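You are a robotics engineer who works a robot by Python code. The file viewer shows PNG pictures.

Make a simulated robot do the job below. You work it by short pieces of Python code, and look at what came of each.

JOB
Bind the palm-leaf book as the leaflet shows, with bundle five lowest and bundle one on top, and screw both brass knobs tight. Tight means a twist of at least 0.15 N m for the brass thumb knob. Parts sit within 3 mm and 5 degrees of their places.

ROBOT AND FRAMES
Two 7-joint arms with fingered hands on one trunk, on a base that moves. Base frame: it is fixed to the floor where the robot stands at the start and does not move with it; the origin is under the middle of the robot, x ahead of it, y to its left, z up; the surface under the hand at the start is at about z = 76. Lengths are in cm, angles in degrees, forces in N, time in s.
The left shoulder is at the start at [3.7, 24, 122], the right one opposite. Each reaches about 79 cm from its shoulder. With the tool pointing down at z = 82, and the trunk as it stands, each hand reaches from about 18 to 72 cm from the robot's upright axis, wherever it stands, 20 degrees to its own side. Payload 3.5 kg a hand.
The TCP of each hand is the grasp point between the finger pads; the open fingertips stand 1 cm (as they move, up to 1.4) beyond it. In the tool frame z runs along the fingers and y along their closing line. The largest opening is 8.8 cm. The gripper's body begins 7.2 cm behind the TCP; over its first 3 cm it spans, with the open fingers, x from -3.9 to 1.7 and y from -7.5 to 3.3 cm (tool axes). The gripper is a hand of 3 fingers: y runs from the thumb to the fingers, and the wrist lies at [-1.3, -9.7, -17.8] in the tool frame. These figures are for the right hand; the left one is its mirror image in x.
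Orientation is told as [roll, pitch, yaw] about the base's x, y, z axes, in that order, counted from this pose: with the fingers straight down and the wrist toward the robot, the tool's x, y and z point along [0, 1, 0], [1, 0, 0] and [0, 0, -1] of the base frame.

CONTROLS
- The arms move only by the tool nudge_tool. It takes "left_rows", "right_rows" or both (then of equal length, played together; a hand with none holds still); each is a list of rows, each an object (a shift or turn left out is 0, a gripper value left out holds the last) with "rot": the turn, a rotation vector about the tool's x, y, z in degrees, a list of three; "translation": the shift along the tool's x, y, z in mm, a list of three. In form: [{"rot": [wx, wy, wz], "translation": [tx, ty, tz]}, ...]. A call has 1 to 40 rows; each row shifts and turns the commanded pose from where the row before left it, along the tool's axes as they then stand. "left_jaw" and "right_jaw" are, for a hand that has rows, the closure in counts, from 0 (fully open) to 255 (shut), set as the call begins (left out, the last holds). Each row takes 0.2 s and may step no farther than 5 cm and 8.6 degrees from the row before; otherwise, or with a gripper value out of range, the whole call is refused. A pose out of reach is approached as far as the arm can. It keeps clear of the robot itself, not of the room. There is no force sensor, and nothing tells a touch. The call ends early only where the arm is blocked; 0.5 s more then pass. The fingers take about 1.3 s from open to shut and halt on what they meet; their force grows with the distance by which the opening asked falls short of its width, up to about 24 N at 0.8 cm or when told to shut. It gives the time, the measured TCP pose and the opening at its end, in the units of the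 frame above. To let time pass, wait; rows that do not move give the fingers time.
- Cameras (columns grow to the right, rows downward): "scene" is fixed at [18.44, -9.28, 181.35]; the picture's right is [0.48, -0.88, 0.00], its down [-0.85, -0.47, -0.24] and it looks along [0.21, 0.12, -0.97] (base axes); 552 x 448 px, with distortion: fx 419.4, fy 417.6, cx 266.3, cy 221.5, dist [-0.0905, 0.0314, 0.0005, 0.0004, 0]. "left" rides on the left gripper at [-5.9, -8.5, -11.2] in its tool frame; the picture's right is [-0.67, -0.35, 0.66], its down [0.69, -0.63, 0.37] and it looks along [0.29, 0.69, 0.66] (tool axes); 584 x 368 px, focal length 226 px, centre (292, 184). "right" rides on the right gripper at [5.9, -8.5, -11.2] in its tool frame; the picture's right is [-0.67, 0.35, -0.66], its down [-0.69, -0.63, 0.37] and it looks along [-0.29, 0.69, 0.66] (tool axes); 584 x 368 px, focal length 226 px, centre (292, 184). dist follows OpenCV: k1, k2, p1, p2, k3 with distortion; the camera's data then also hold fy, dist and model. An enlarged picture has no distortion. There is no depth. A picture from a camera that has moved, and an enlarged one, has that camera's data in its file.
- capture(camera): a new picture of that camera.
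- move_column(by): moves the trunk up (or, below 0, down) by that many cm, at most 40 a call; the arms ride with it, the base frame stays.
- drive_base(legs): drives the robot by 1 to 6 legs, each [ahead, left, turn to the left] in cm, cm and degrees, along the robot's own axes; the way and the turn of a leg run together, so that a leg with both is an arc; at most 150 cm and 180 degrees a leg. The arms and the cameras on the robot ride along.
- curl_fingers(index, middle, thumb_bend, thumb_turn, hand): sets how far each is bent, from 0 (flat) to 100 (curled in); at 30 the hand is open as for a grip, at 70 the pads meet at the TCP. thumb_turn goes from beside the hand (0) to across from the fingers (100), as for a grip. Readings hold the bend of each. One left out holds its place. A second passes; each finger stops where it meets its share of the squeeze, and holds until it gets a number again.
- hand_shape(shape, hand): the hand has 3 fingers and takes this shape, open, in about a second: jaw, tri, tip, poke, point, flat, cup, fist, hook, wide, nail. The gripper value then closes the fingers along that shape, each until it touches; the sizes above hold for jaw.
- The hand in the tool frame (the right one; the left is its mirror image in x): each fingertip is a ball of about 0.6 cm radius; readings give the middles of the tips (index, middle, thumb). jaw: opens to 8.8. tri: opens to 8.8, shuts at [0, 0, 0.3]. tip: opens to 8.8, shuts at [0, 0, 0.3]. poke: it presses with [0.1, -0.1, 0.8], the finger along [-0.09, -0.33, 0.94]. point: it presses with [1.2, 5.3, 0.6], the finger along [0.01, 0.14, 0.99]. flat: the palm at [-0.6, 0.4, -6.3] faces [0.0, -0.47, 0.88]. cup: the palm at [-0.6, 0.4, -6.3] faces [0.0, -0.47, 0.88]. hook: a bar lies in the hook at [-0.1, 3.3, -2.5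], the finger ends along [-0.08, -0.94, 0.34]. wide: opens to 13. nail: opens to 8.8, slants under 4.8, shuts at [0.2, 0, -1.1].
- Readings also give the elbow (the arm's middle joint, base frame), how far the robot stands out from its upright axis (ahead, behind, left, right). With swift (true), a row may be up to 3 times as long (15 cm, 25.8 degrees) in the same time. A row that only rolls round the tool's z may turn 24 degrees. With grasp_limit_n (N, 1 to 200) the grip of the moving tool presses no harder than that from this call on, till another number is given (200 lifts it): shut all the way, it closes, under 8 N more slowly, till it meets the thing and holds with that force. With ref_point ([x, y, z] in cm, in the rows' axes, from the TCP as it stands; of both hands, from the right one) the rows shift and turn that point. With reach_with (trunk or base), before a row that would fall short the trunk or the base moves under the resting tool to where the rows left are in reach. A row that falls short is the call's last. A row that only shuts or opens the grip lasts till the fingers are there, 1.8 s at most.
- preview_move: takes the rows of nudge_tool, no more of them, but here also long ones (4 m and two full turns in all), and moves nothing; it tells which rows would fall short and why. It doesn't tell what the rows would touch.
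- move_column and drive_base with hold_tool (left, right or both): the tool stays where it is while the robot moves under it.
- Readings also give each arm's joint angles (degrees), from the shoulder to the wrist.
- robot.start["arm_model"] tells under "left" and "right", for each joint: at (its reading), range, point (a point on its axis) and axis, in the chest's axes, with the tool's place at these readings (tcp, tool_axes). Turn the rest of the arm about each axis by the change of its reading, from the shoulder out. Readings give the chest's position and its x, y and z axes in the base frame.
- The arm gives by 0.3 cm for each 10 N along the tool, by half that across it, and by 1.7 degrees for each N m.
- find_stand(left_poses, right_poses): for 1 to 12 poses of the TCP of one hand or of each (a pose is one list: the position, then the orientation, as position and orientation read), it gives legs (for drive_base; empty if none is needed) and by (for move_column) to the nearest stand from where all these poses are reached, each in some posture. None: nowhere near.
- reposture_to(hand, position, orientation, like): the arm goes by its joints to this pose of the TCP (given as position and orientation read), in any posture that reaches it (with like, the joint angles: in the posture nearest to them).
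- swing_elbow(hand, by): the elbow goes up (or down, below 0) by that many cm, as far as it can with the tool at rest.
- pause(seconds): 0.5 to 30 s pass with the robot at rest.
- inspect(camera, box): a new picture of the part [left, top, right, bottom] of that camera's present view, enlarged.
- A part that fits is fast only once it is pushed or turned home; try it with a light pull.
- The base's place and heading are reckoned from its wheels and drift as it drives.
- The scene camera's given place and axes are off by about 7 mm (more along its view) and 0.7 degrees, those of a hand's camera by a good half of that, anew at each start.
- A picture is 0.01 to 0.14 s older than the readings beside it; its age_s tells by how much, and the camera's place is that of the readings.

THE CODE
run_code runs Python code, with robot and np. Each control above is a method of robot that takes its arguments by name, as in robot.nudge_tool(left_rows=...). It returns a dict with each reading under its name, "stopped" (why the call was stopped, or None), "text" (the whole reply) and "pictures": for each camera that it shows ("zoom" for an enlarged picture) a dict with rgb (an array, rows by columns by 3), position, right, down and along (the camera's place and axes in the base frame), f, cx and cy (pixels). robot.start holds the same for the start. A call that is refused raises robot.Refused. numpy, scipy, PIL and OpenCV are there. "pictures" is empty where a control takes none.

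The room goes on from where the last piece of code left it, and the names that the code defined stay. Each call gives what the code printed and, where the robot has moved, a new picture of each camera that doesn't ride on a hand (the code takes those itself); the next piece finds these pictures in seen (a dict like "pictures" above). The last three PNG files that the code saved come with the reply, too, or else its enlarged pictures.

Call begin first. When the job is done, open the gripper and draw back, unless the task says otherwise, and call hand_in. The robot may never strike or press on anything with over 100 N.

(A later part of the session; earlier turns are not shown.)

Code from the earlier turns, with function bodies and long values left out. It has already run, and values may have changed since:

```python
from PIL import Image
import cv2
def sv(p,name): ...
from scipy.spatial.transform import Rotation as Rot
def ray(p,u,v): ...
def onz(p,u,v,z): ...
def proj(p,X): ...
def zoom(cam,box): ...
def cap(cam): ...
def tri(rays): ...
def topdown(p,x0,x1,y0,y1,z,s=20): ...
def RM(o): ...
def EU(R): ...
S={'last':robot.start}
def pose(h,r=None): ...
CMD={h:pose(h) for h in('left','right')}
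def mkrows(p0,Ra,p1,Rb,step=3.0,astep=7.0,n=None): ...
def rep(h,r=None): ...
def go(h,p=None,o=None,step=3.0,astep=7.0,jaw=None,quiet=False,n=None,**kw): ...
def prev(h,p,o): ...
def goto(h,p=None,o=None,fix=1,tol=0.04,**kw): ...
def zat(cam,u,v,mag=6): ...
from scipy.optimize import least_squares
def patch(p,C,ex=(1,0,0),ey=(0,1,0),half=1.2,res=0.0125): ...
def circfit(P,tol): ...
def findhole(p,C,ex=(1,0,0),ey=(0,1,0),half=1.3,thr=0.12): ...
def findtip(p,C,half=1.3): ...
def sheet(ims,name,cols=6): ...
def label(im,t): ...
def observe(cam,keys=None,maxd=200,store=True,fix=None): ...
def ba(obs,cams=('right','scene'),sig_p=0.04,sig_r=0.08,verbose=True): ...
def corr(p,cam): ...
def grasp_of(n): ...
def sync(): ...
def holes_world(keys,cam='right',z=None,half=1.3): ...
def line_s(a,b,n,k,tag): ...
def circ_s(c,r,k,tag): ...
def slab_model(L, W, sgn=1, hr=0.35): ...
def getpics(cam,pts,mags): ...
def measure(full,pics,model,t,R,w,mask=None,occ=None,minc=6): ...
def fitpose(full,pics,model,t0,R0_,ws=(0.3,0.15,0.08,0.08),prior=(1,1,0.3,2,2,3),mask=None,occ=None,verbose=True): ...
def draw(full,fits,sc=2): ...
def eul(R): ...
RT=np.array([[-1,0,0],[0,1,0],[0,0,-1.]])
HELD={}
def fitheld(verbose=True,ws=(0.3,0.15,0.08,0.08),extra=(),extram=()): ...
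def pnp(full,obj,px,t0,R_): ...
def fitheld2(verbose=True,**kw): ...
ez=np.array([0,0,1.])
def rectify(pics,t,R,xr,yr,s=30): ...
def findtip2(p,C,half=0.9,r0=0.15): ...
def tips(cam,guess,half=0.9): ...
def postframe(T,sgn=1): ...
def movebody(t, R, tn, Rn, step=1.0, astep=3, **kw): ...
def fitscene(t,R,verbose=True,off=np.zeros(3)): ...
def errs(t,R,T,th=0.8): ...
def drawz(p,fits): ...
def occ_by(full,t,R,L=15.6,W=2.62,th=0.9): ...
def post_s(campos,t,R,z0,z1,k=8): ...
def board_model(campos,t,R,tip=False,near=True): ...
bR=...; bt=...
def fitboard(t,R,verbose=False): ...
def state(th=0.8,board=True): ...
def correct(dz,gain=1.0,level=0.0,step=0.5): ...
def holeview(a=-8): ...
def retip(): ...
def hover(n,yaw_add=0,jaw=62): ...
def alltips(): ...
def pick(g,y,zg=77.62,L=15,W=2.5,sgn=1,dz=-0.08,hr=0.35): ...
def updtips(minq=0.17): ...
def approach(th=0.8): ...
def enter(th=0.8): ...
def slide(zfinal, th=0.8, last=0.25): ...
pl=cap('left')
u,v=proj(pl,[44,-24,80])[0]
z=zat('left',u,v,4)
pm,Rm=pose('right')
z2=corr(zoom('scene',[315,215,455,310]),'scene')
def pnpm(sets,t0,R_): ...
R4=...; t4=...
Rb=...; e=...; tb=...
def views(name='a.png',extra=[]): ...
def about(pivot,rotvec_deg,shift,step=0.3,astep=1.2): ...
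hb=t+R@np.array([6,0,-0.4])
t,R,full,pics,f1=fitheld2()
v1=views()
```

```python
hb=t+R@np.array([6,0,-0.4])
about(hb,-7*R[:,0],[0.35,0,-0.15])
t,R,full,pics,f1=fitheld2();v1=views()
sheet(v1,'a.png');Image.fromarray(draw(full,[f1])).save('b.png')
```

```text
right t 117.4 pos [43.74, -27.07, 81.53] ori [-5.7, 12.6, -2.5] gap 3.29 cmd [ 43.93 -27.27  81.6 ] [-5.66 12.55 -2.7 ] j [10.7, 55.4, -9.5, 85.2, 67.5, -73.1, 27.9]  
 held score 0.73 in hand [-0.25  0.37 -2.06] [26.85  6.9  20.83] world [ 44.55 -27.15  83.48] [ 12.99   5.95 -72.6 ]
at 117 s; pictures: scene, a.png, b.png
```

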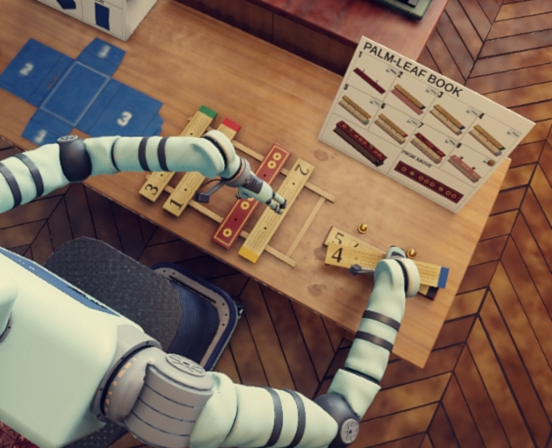

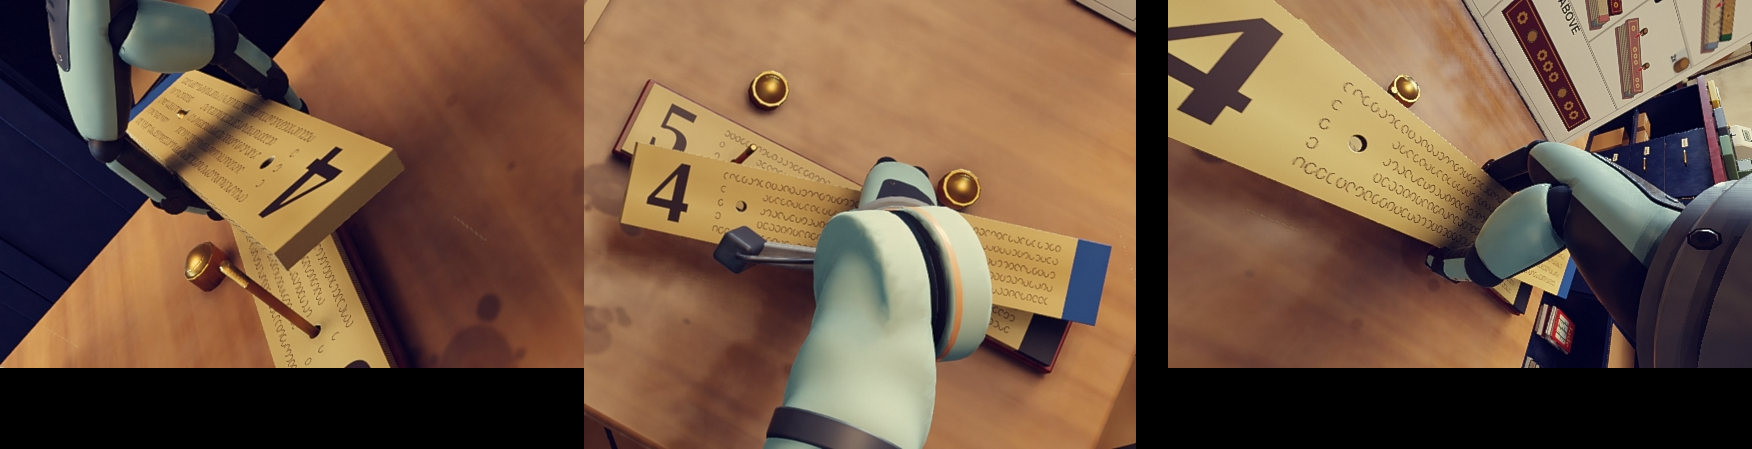

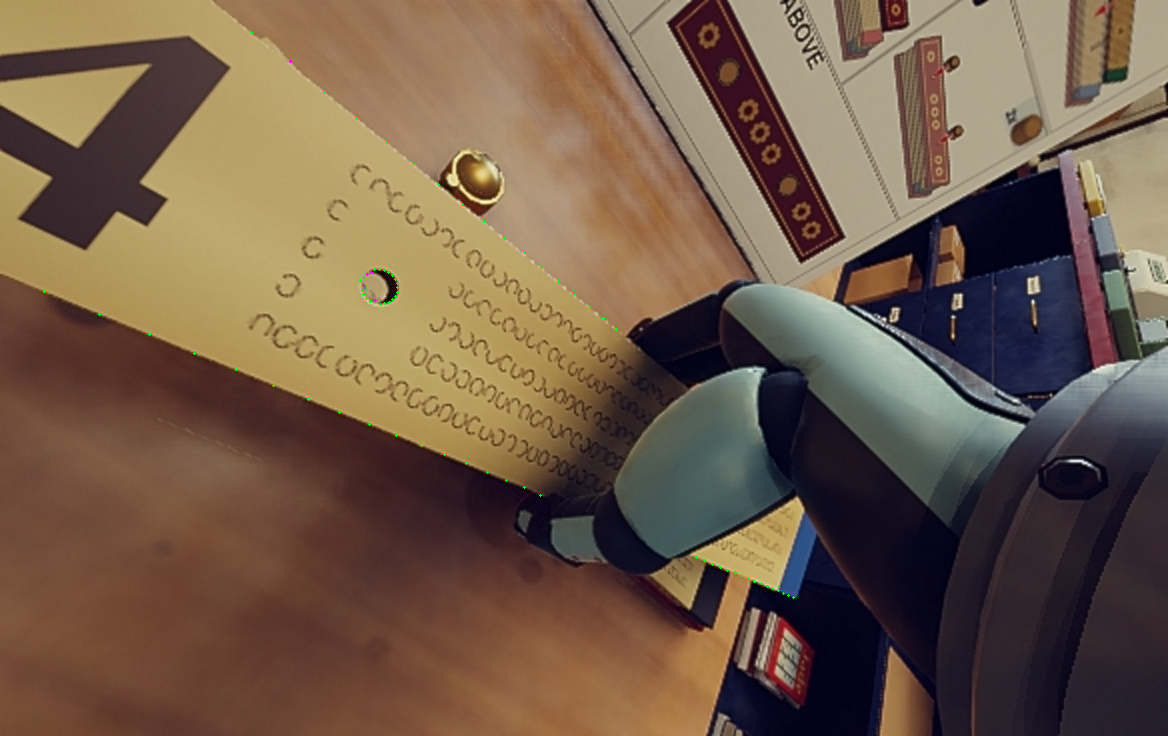

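```python
z2=corr(zoom('scene',[315,215,455,310]),'scene')
for q,zz in(((66,79),76.75),((28,153),76.75),((464,373),76.75),((170,148),83.05)):print(onz(z2,*q,zz))
o,ims=tips('scene',[onz(z2,170,148,83.05)]);print(o)
hb=t+R@np.array([6,0,-0.4]);print(hb)
about(hb,-6*R[:,0],[0.0,0,-0.15])
t,R,full,pics,f1=fitheld2();v1=views()
o,ims=tips('scene',[o[0][0]]);print(o)
sheet(v1,'a.png');Image.fromarray(draw(full,[f1])).save('b.png')
```

```text
[ 48.99 -11.2   76.75]
[ 43.3  -11.25  76.75]
[ 43.92 -41.99  76.75]
[ 46.32 -18.67  83.05]
[(array([ 46.32, -18.63,  83.05]), 0.2397903949022293)]
[ 46.41 -32.78  82.47]
right t 118.9 pos [43.67, -27.14, 81.37] ori [-7.8, 18.4, -2.6] gap 3.22 cmd [ 43.78 -27.32  81.54] [-7.78 18.15 -2.64] j [15.0, 55.6, -12.8, 82.4, 70.0, -80.4, 29.5]  
 held score 0.76 in hand [-0.08  0.41 -1.91] [31.4   2.05 18.25] world [ 44.67 -27.01  83.04] [ 11.52   0.58 -73.55]
[(array([ 46.32, -18.63,  83.05]), 0.2390948086977005)]
at 119 s; pictures: scene, a.png, b.png
```

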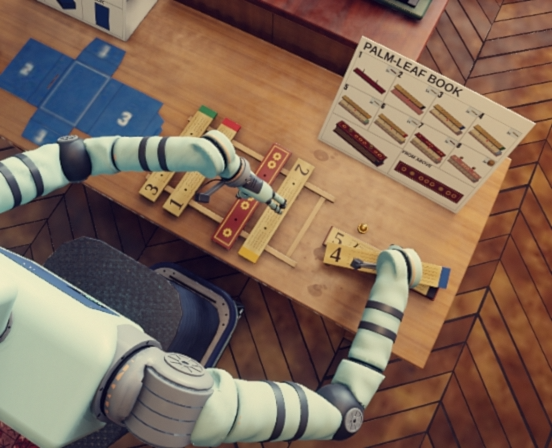

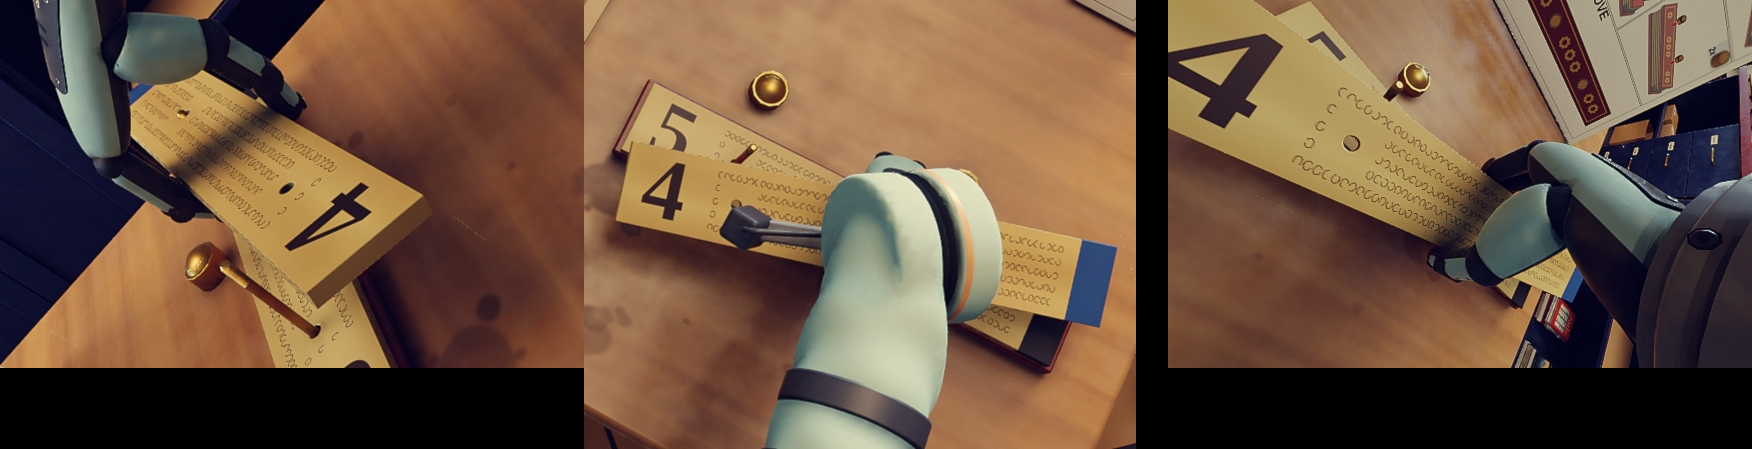

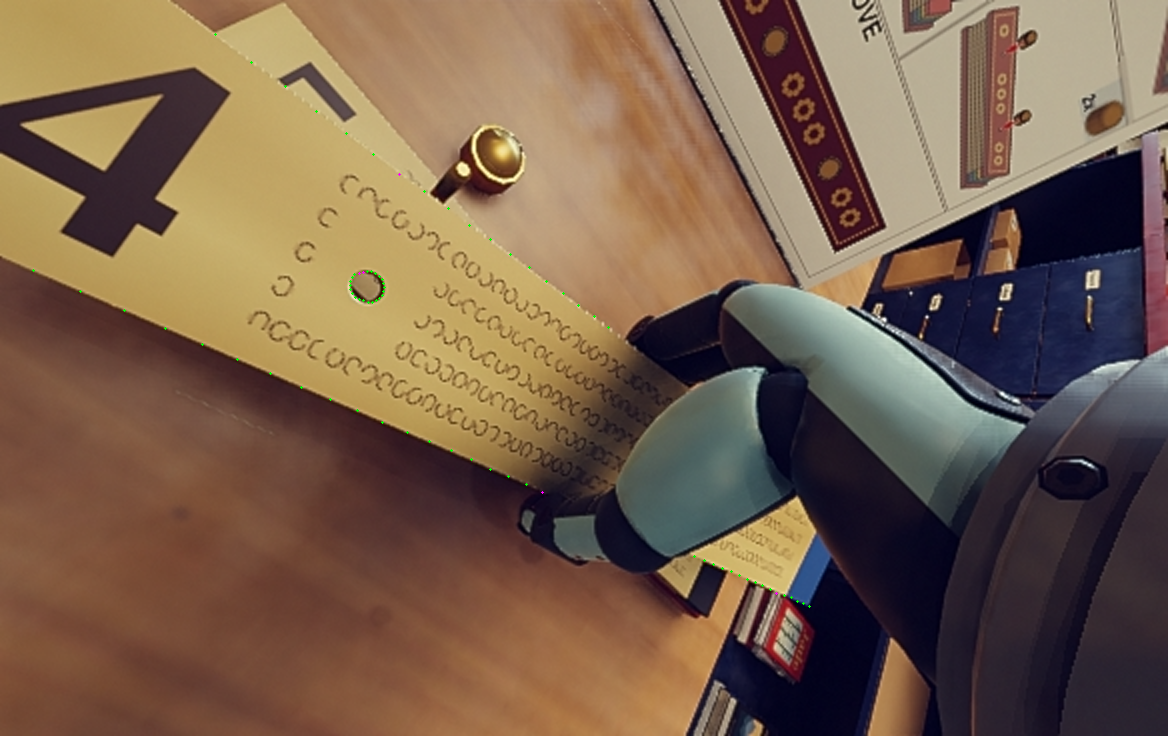

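```python
ims=[]
for i in range(2):
    go('right',CMD['right'][0]+[0.1,0,-0.7],step=0.15)
    ims+=views()
sheet(ims,'a.png',3)
```

```text
right t 120.3 pos [43.81, -27.29, 80.77] ori [-7.8, 18.4, -2.6] gap 3.22 cmd [ 43.88 -27.32  80.84] [-7.78 18.15 -2.64] j [15.3, 54.9, -13.1, 81.0, 69.4, -79.4, 28.6]  
right t 121.6 pos [43.88, -27.33, 80.09] ori [-7.8, 18.4, -2.6] gap 3.27 cmd [ 43.98 -27.32  80.14] [-7.78 18.15 -2.64] j [15.6, 54.2, -13.5, 79.8, 68.5, -78.3, 27.8]
at 122 s; pictures: scene, a.png
```

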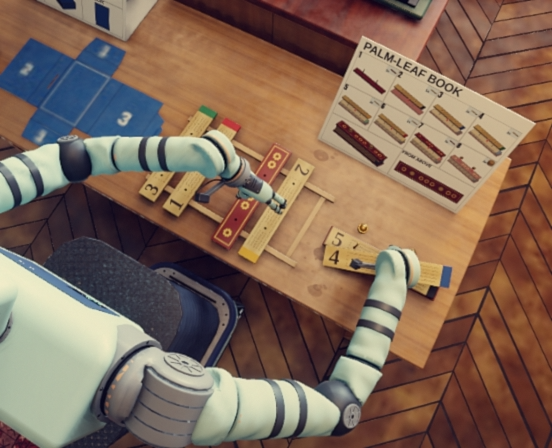

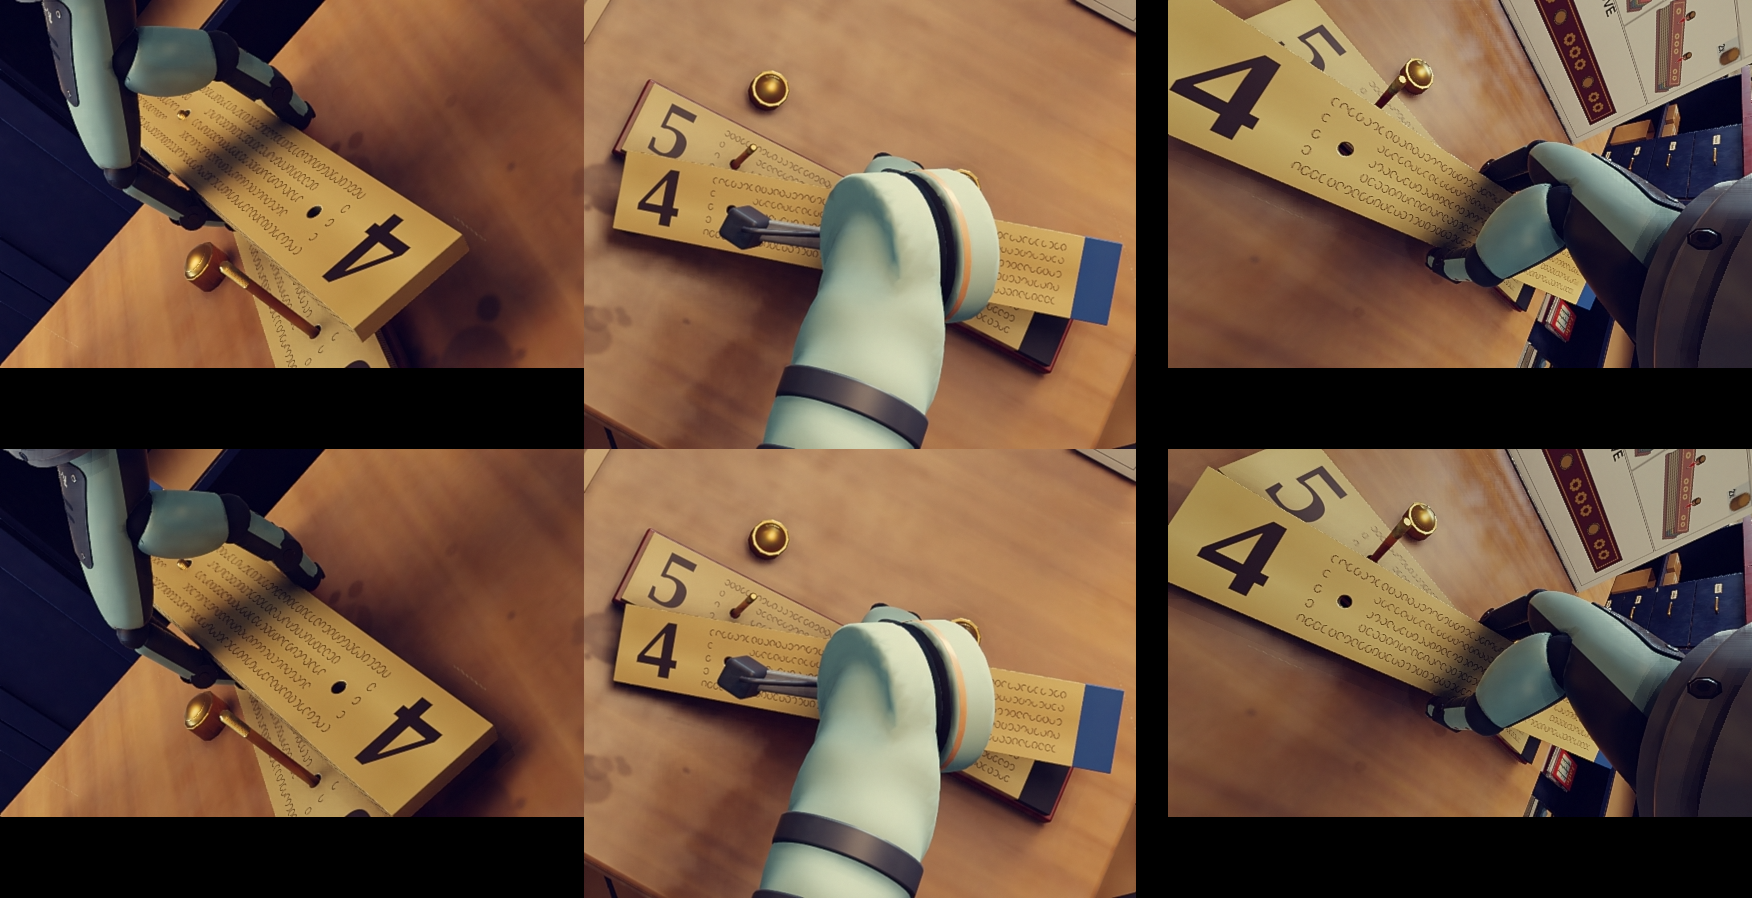

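```python
go('right',CMD['right'][0]+[0.1,0,-0.4],step=0.15)
ims=views()
go('right',jaw=135,n=3)
ims+=views()
sheet(ims,'a.png',3)
```

```text
right t 122.7 pos [43.94, -27.28, 79.65] ori [-7.8, 18.3, -2.6] gap 3.41 cmd [ 44.08 -27.32  79.74] [-7.78 18.15 -2.64] j [15.9, 53.7, -13.7, 78.8, 68.0, -77.5, 27.1]  
right t 124.0 pos [43.98, -27.23, 79.96] ori [-7.8, 18.1, -2.5] gap 4.05 cmd [ 44.08 -27.32  79.74] [-7.78 18.15 -2.64] j [15.9, 53.8, -13.6, 78.9, 68.1, -77.5, 27.0]
at 124 s; pictures: scene, a.png
```

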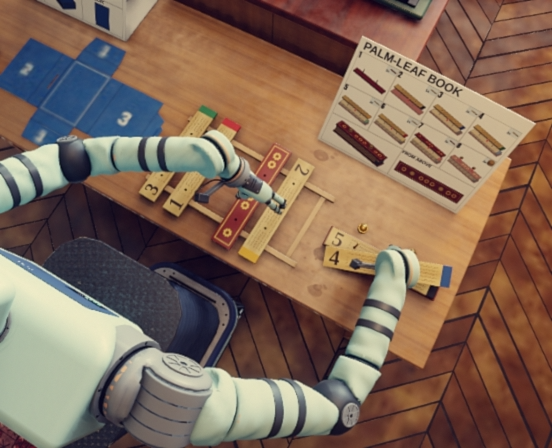

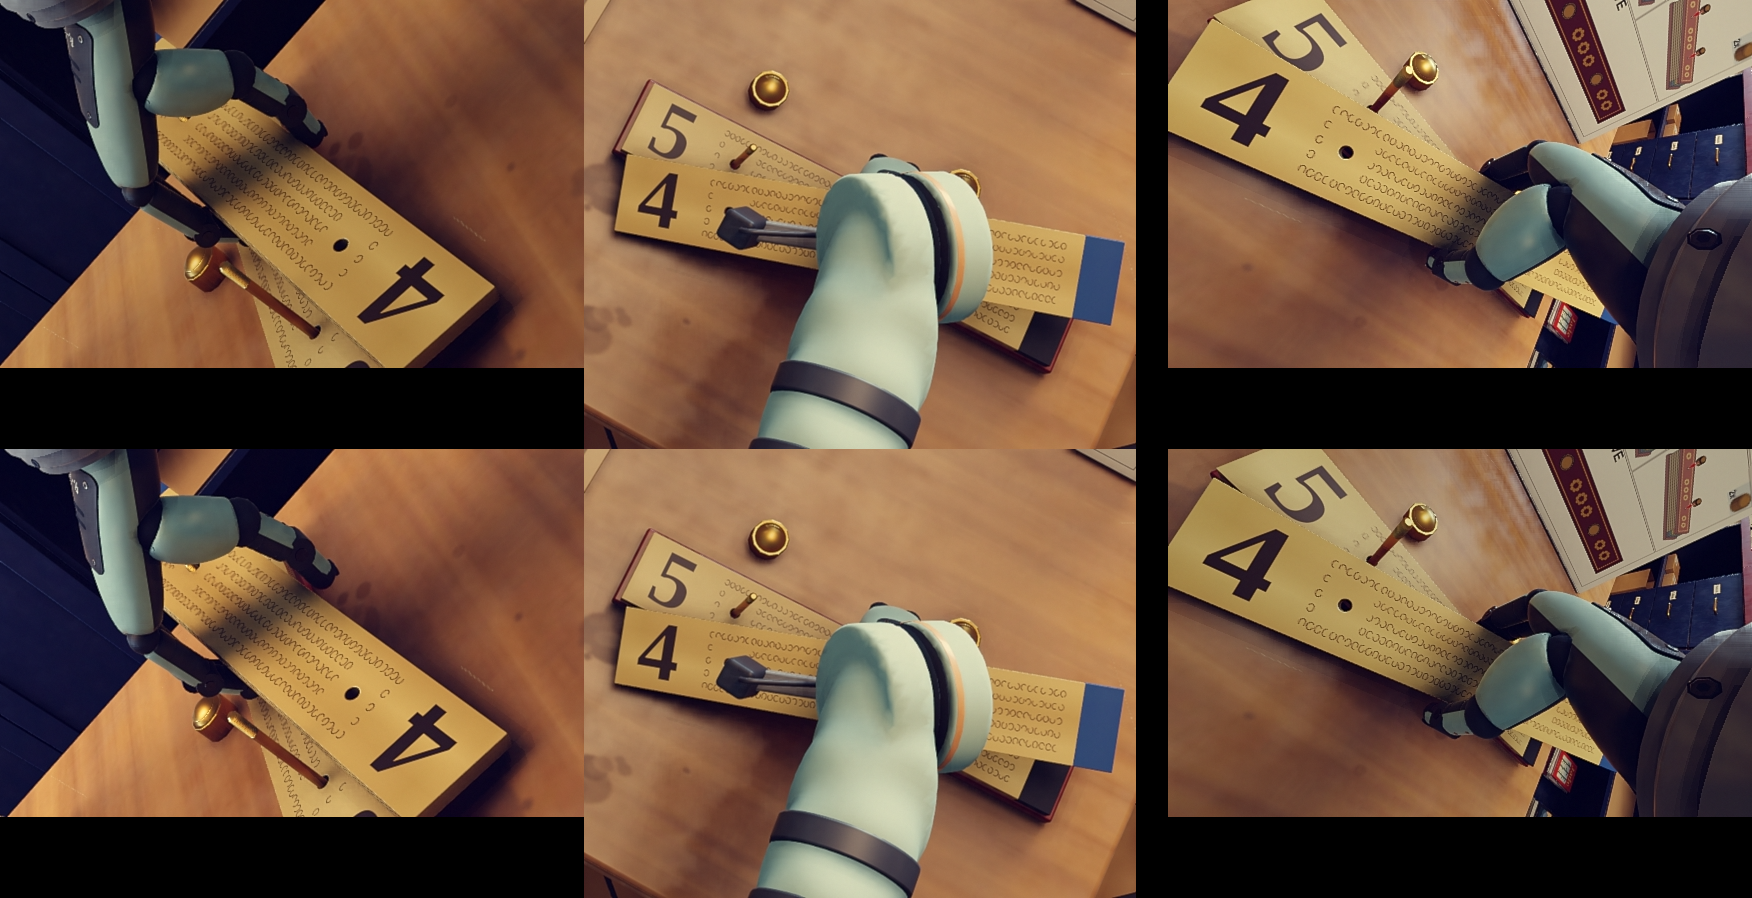

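```python
go('right',jaw=25,n=5)
pc,Rc=CMD['right']
go('right',pc-4.5*Rc[:,2],step=0.7)
go('right',[44.5,-26.8,89],[0,0,14],step=1.5,astep=3)
ims=views();sheet(ims,'a.png',3)
full=corr(cap('right'),'right');Image.fromarray(cv2.resize(full['rgb'],None,fx=2,fy=2,interpolation=cv2.INTER_CUBIC)).save('b.png')
z2=corr(zoom('scene',[315,215,455,310]),'scene');Image.fromarray(cv2.resize(z2['rgb'],None,fx=2,fy=2,interpolation=cv2.INTER_CUBIC)).save('c.png')
```

```text
right t 126.1 pos [44.08, -27.23, 80.18] ori [-8.0, 17.3, -2.8] gap 7.84 cmd [ 44.08 -27.32  79.74] [-7.78 18.15 -2.64] j [15.6, 53.9, -13.4, 79.4, 67.6, -77.0, 27.3]  
right t 127.9 pos [45.54, -26.68, 83.98] ori [-7.9, 18.4, -2.6] gap 8.01 cmd [ 45.5  -26.78  83.98] [-7.78 18.15 -2.64] j [19.0, 56.4, -13.2, 82.1, 72.6, -84.6, 31.6]  
right t 130.2 pos [44.47, -26.82, 88.81] ori [0.1, 0.2, 13.8] gap 8.01 cmd [ 44.5 -26.8  89. ] [ 0.  0. 14.] j [3.6, 60.1, 2.9, 91.3, 87.5, -66.7, 2.8]
at 130 s; pictures: scene, a.png, b.png, c.png
```

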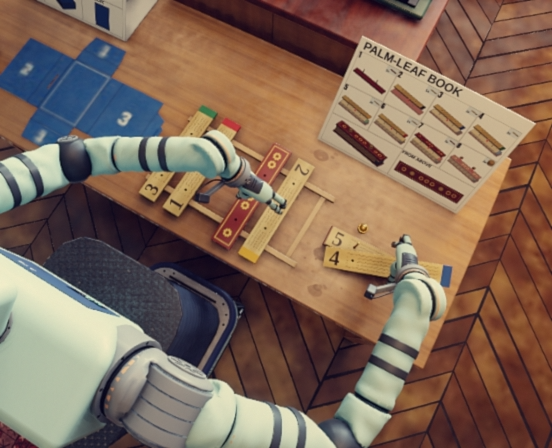

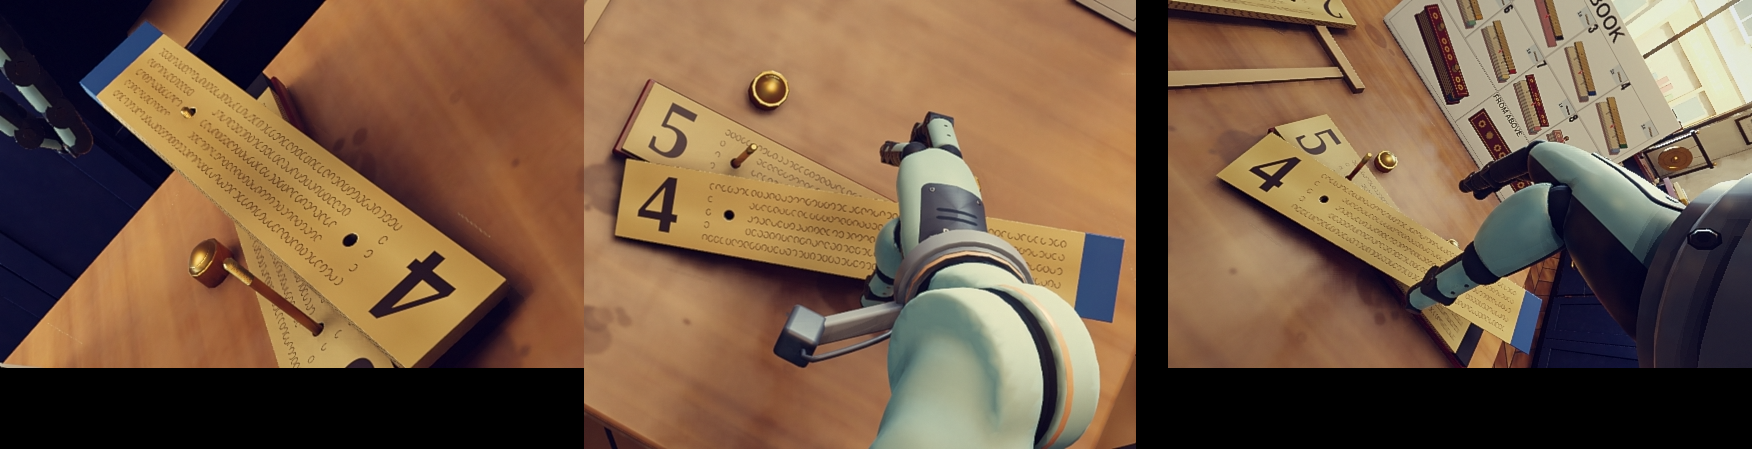

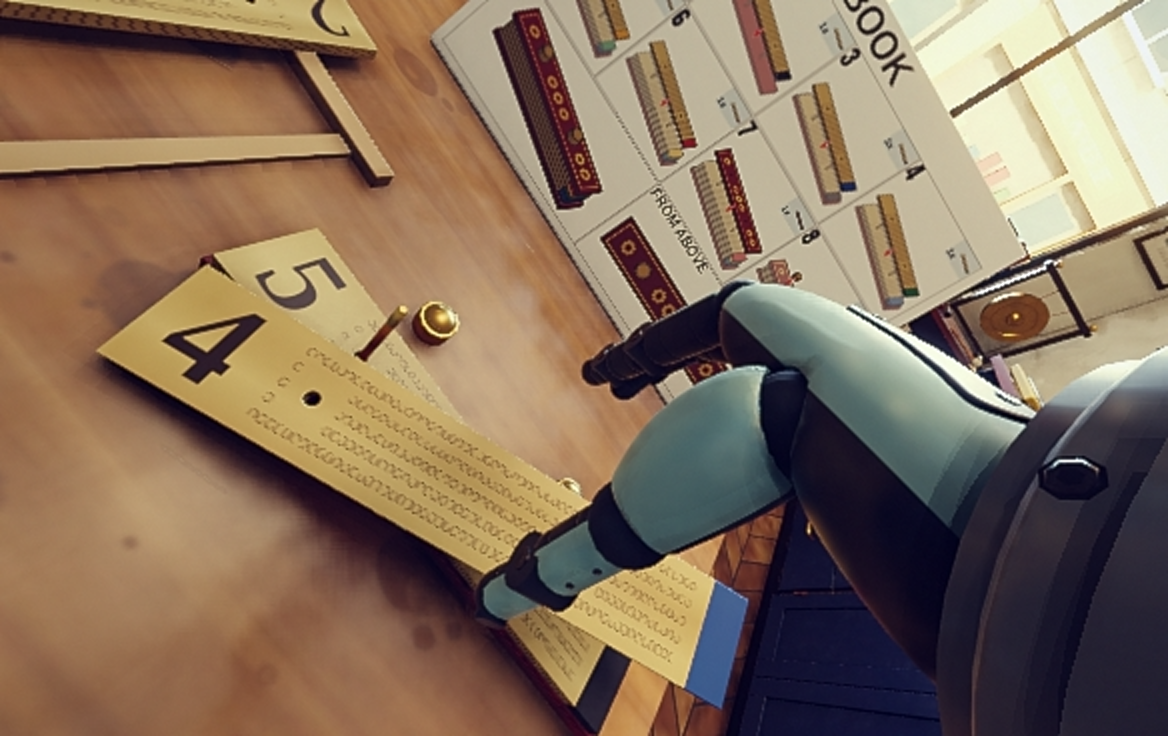

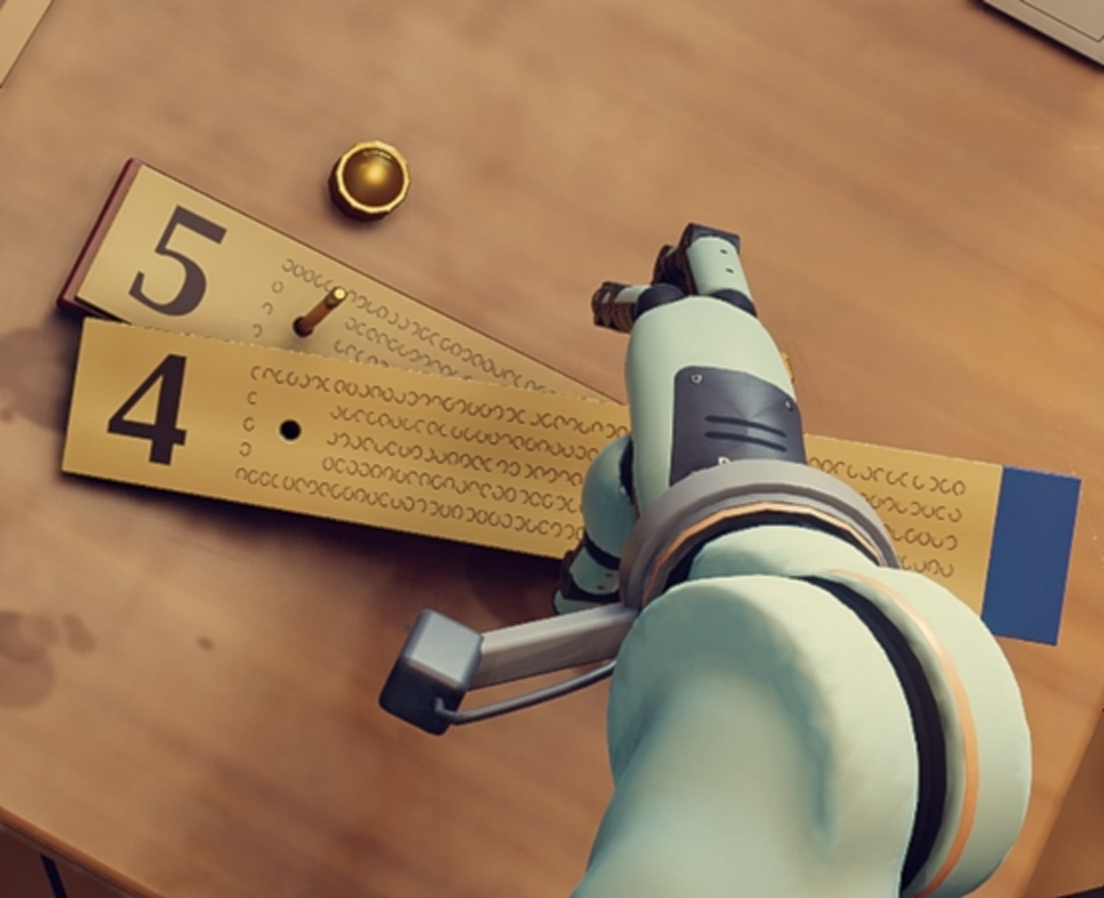

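```python
obj=[[-15,2.5,0],[-15,-2.5,0],[-8,0,0],[15,2.5,0],[15,-2.5,0]]
t4,R4,e=pnpm([(z2,obj,np.array([(84,317),(62,470),(290,430),(1080,478),(1056,645)])/2),(full,obj,np.array([(206,264),(97,350),(312,398),(748,601),(722,709)])/2)],t,R)
print(t4,eul(R4),e)
pm,Rm=pose('right');HELD['t']=Rm.T@(t4-pm);HELD['R']=Rm.T@R4
t,R,full,pics,f1=fitheld2();print('hole b',t+R@[6,0,0],'left end',t+R@[-15,0,-.8])
print(S['last']['right_fingertips'])
Rg=R@RT.T;pg=t-R[:,2]*0.1-0.1*Rg[:,1];print(pg,EU(Rg));print(prev('right',pg,EU(Rg)))
Image.fromarray(draw(full,[f1])).save('a.png')
```

```text
[ 44.77 -26.98  81.2 ] [ 13.69 -14.44 -73.79] [-0.02  0.09 -0.06  0.07 -0.04  0.09 -0.    0.1  -0.02  0.1   0.1  -0.03  0.02 -0.03  0.07 -0.04  0.04 -0.12  0.01 -0.1 ]
 held score 0.81 in hand [-0.25  0.2   7.65] [ 14.08 -14.46   2.31] world [ 44.7  -27.01  81.16] [ 13.88 -14.35 -73.84]
hole b [ 46.32 -32.59  82.64] left end [ 40.89 -13.18  76.69]
[[0.46, 4.18, 0.54], [-0.87, 4.53, 0.32], [0.1, -4.73, 0.13]]
[ 44.64 -27.06  81.04] [-14.76 -13.44  19.67]
every row is in reach
right fingertips at the last pose, as now bent (base frame): [[48.4, -25.2, 81.3], [49.1, -26.3, 81.9], [40.3, -28.5, 79.6]]
at 130 s; pictures: scene, a.png
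```

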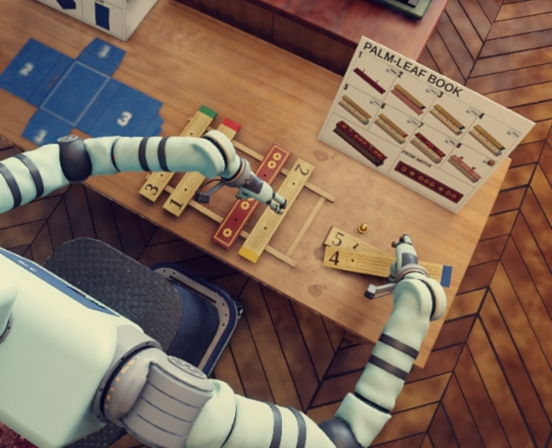

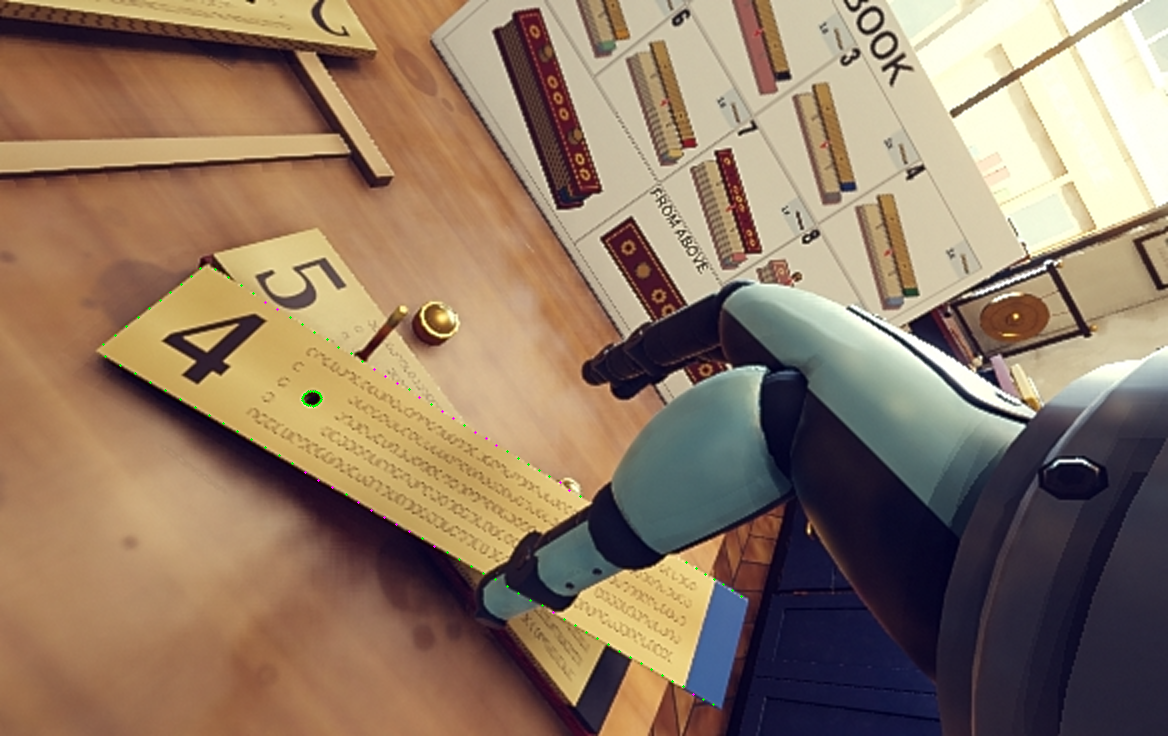

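```python
go('right',pg-5*Rg[:,2],Rg,step=1.2,astep=3,jaw=50)
pm,Rm=pose('right');HELD['t']=Rm.T@(t-pm);HELD['R']=Rm.T@R
t,R,full,pics,f1=fitheld2()
go('right',pg-1.5*Rg[:,2],Rg,step=0.8)
pm,Rm=pose('right');HELD['t']=Rm.T@(t-pm);HELD['R']=Rm.T@R
t,R,full,pics,f1=fitheld2();print(S['last']['right_fingertips'])
MT=np.array([5.87,-8.48,-11.2])
def inhand(t,R):
    # pose of the slab in the tool frame, free of the reading noise
    p=cap('right');Rc=np.array([p['right'],p['down'],p['along']]).T
    Rn=np.array([[-0.6687,0.3511,-0.6554],[-0.6864,-0.6303,0.3628],[-0.2857,0.6925,0.6625]]).T
    Rt=Rc@Rn.T;pt=p['position']-Rt@MT
    return Rt.T@(t-pt),eul(RT.T@Rt.T@R)
print(inhand(t,R))
sheet(views(),'a.png',3)
```

```text
right t 131.9 pos [43.06, -26.23, 85.65] ori [-14.6, -13.4, 19.9] gap 7.1 cmd [ 43.15 -26.24  85.74] [-14.76 -13.44  19.67] j [-8.5, 48.2, 8.9, 99.4, 68.7, -45.3, -16.2]  
 held score 0.95 in hand [-0.23  0.32  4.78] [ 0.17 -0.27 -0.09] world [ 44.83 -27.1   81.28] [ 14.04 -14.43 -73.72]
right t 133.3 pos [44.13, -26.75, 82.39] ori [-14.5, -13.4, 19.9] gap 7.1 cmd [ 44.19 -26.81  82.45] [-14.76 -13.44  19.67] j [-5.3, 46.4, 5.6, 91.6, 70.2, -40.6, -23.8]  
 held score 0.96 in hand [-0.18  0.21  1.36] [-0.74 -0.5  -0.31] world [ 44.78 -27.07  81.21] [ 13.19 -14.51 -73.96]
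[[0.52, 4.11, 0.42], [-0.89, 4.18, 0.27], [0.01, -4.22, 0.21]]
(array([-0.28,  0.18,  1.32]), array([-0.97, -0.55, -0.26]))
at 133 s; pictures: scene, a.png
```

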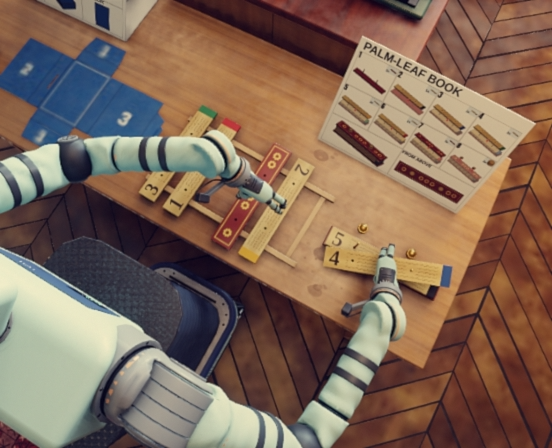

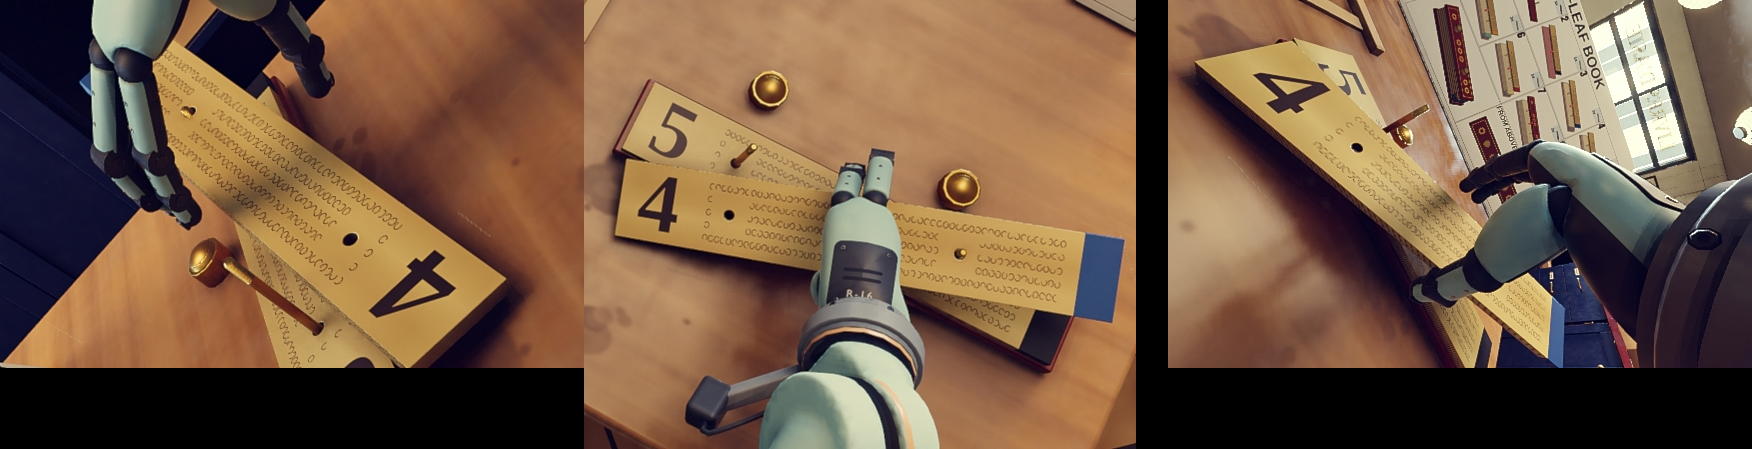

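```python
pc,Rc=CMD['right']
go('right',pc+Rc@np.array([-0.2,0.17,1.42]),step=0.5)
go('right',jaw=255,n=6,grasp_limit_n=20)
HELD['t']=np.array([0,0,-0.1]);HELD['R']=RT.copy()
t,R,full,pics,f1=fitheld2();print(inhand(t,R),S['last']['right_fingertips'])
ims=views()
hb=t+R@np.array([6,0,-0.4]);ax=np.cross(R[:,2],ez);ang=np.degrees(np.arcsin(np.linalg.norm(ax)));ax/=np.linalg.norm(ax)
about(hb,ax*ang*0.5,[0,0,0.1],step=0.25,astep=1.5)
t,R,full,pics,f1=fitheld2();print(inhand(t,R),S['last']['right_fingertips'])
sheet(ims+views(),'a.png',3)
```

```text
right t 134.2 pos [44.78, -27.04, 81.15] ori [-14.5, -13.4, 19.9] gap 7.1 cmd [ 44.82 -27.17  81.2 ] [-14.76 -13.44  19.67] j [-3.5, 45.9, 4.3, 88.1, 71.3, -39.0, -26.8]  
right t 136.4 pos [44.82, -27.07, 81.15] ori [-14.6, -13.4, 19.9] gap 4.08 cmd [ 44.82 -27.17  81.2 ] [-14.76 -13.44  19.67] j [-3.4, 45.9, 4.3, 88.0, 71.2, -39.0, -26.7]  
 held score 0.99 in hand [-0.19 -0.02 -0.11] [-0.53  0.29 -0.1 ] world [ 44.82 -27.23  81.29] [ 13.31 -13.89 -73.59]
(array([-0.1 , -0.03,  0.02]), array([-0.71,  0.07,  0.02])) [[0.56, 2.86, 0.34], [-0.91, 2.79, 0.3], [-0.01, -2.96, 0.22]]
right t 138.1 pos [44.7, -26.79, 81.95] ori [-7.5, -7.1, 18.7] gap 4.06 cmd [ 44.7  -27.11  82.04] [-7.53 -7.02 18.38] j [0.1, 49.8, 2.9, 86.3, 77.8, -50.2, -18.7]  
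 held score 0.96 in hand [-0.18 -0.08 -0.06] [-0.41  0.89  0.13] world [ 44.67 -26.99  82.02] [  6.72  -6.58 -71.99]
(array([-0.1 , -0.03,  0.02]), array([-0.68,  0.96,  0.29])) [[0.56, 2.86, 0.34], [-0.91, 2.79, 0.3], [-0.01, -2.96, 0.22]]
at 138 s; pictures: scene, a.png
```

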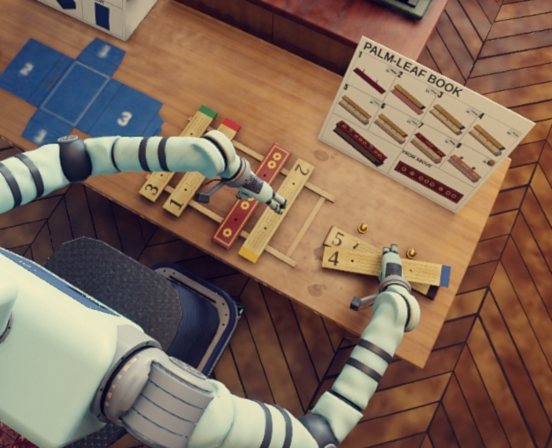

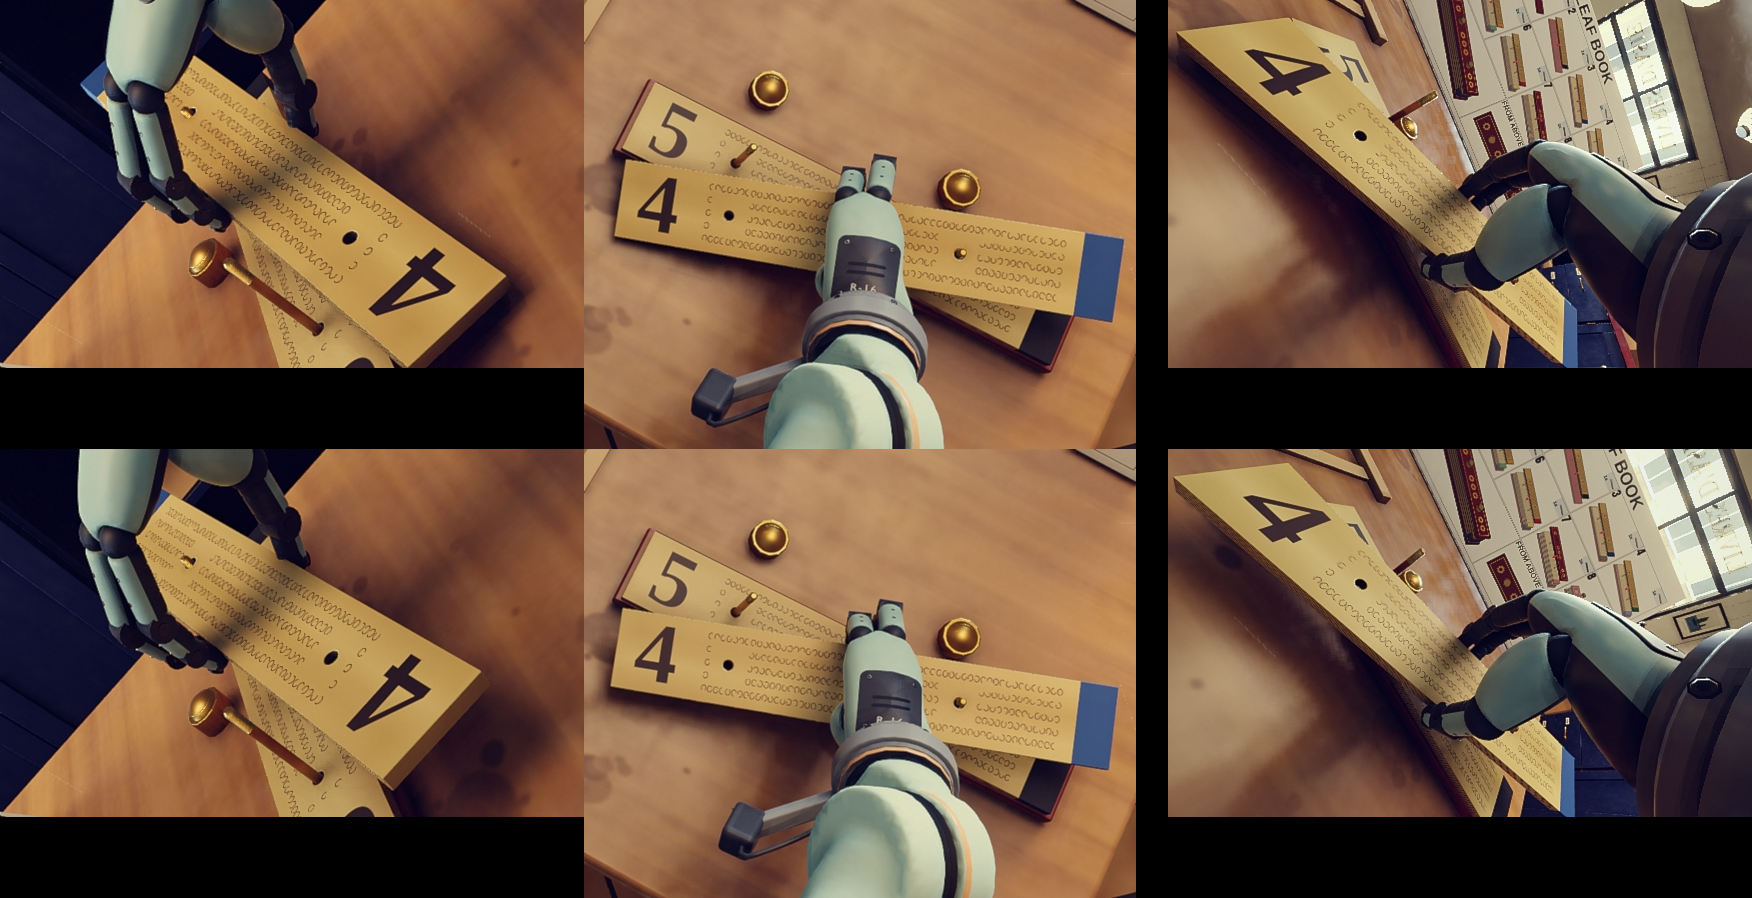

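```python
hb=t+R@np.array([6,0,-0.4]);ax=np.cross(R[:,2],ez);ang=np.degrees(np.arcsin(np.linalg.norm(ax)));ax/=np.linalg.norm(ax)
about(hb,ax*ang,[0,-0.05,0.15],step=0.25,astep=1.5)
t,R,full,pics,f1=fitheld2();print(inhand(t,R))
go('right',CMD['right'][0]+[0,0,1.6],step=0.25)
t,R,full,pics,f1=fitheld2();print(inhand(t,R))
ims=views()
go('right',CMD['right'][0]+[0,0,2],step=0.7,quiet=True)
go('right',[39.5,-27,86.5],[0,0,1],step=1,astep=2)
TS=[np.array([46.32,-18.63,83.05]),np.array([46.5,-32.63,83.05])]
ims2=updtips();print(TS)
sheet(ims+views(),'a.png',3);sheet(ims2,'b.png')
```

```text
right t 139.8 pos [44.62, -27.01, 82.65] ori [-1.1, -0.4, 18.3] gap 4.06 cmd [ 44.7  -27.16  82.9 ] [-0.96 -0.3  17.96] j [5.5, 54.1, -0.5, 81.9, 86.4, -60.6, -12.7]  
 held score 0.95 in hand [-0.18  0.14 -0.07] [-0.52  1.11  0.27] world [ 44.8  -27.13  82.72] [ -0.13   0.01 -71.43]
(array([-0.1 , -0.02,  0.04]), array([-0.63,  0.97,  0.41]))
right t 141.6 pos [44.54, -26.95, 84.4] ori [-1.1, -0.3, 18.3] gap 4.06 cmd [ 44.7  -27.16  84.5 ] [-0.96 -0.3  17.96] j [4.8, 56.1, 0.1, 84.7, 87.4, -62.0, -9.7]  
 held score 0.96 in hand [-0.03  0.12 -0.07] [-0.47  0.98  0.3 ] world [ 44.66 -26.94  84.47] [ -0.18  -0.12 -71.4 ]
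(array([-0.1 , -0.02,  0.04]), array([-0.6 ,  0.96,  0.44]))
right t 144.8 pos [39.44, -26.85, 86.39] ori [0.2, 0.0, 1.1] gap 4.07 cmd [ 39.5 -27.   86.5] [0. 0. 1.] j [-9.2, 58.4, 6.3, 101.8, 72.6, -60.7, 20.4]  
tip 0 moved [ 0.04 -0.  ] 0.23972776532173157
tip 1 moved [ 0.08 -0.01] 0.23272831737995148
spacing 14.0055812832969
[array([ 46.36, -18.63,  83.05]), array([ 46.58, -32.64,  83.05])]
at 145 s; pictures: scene, a.png, b.png
```

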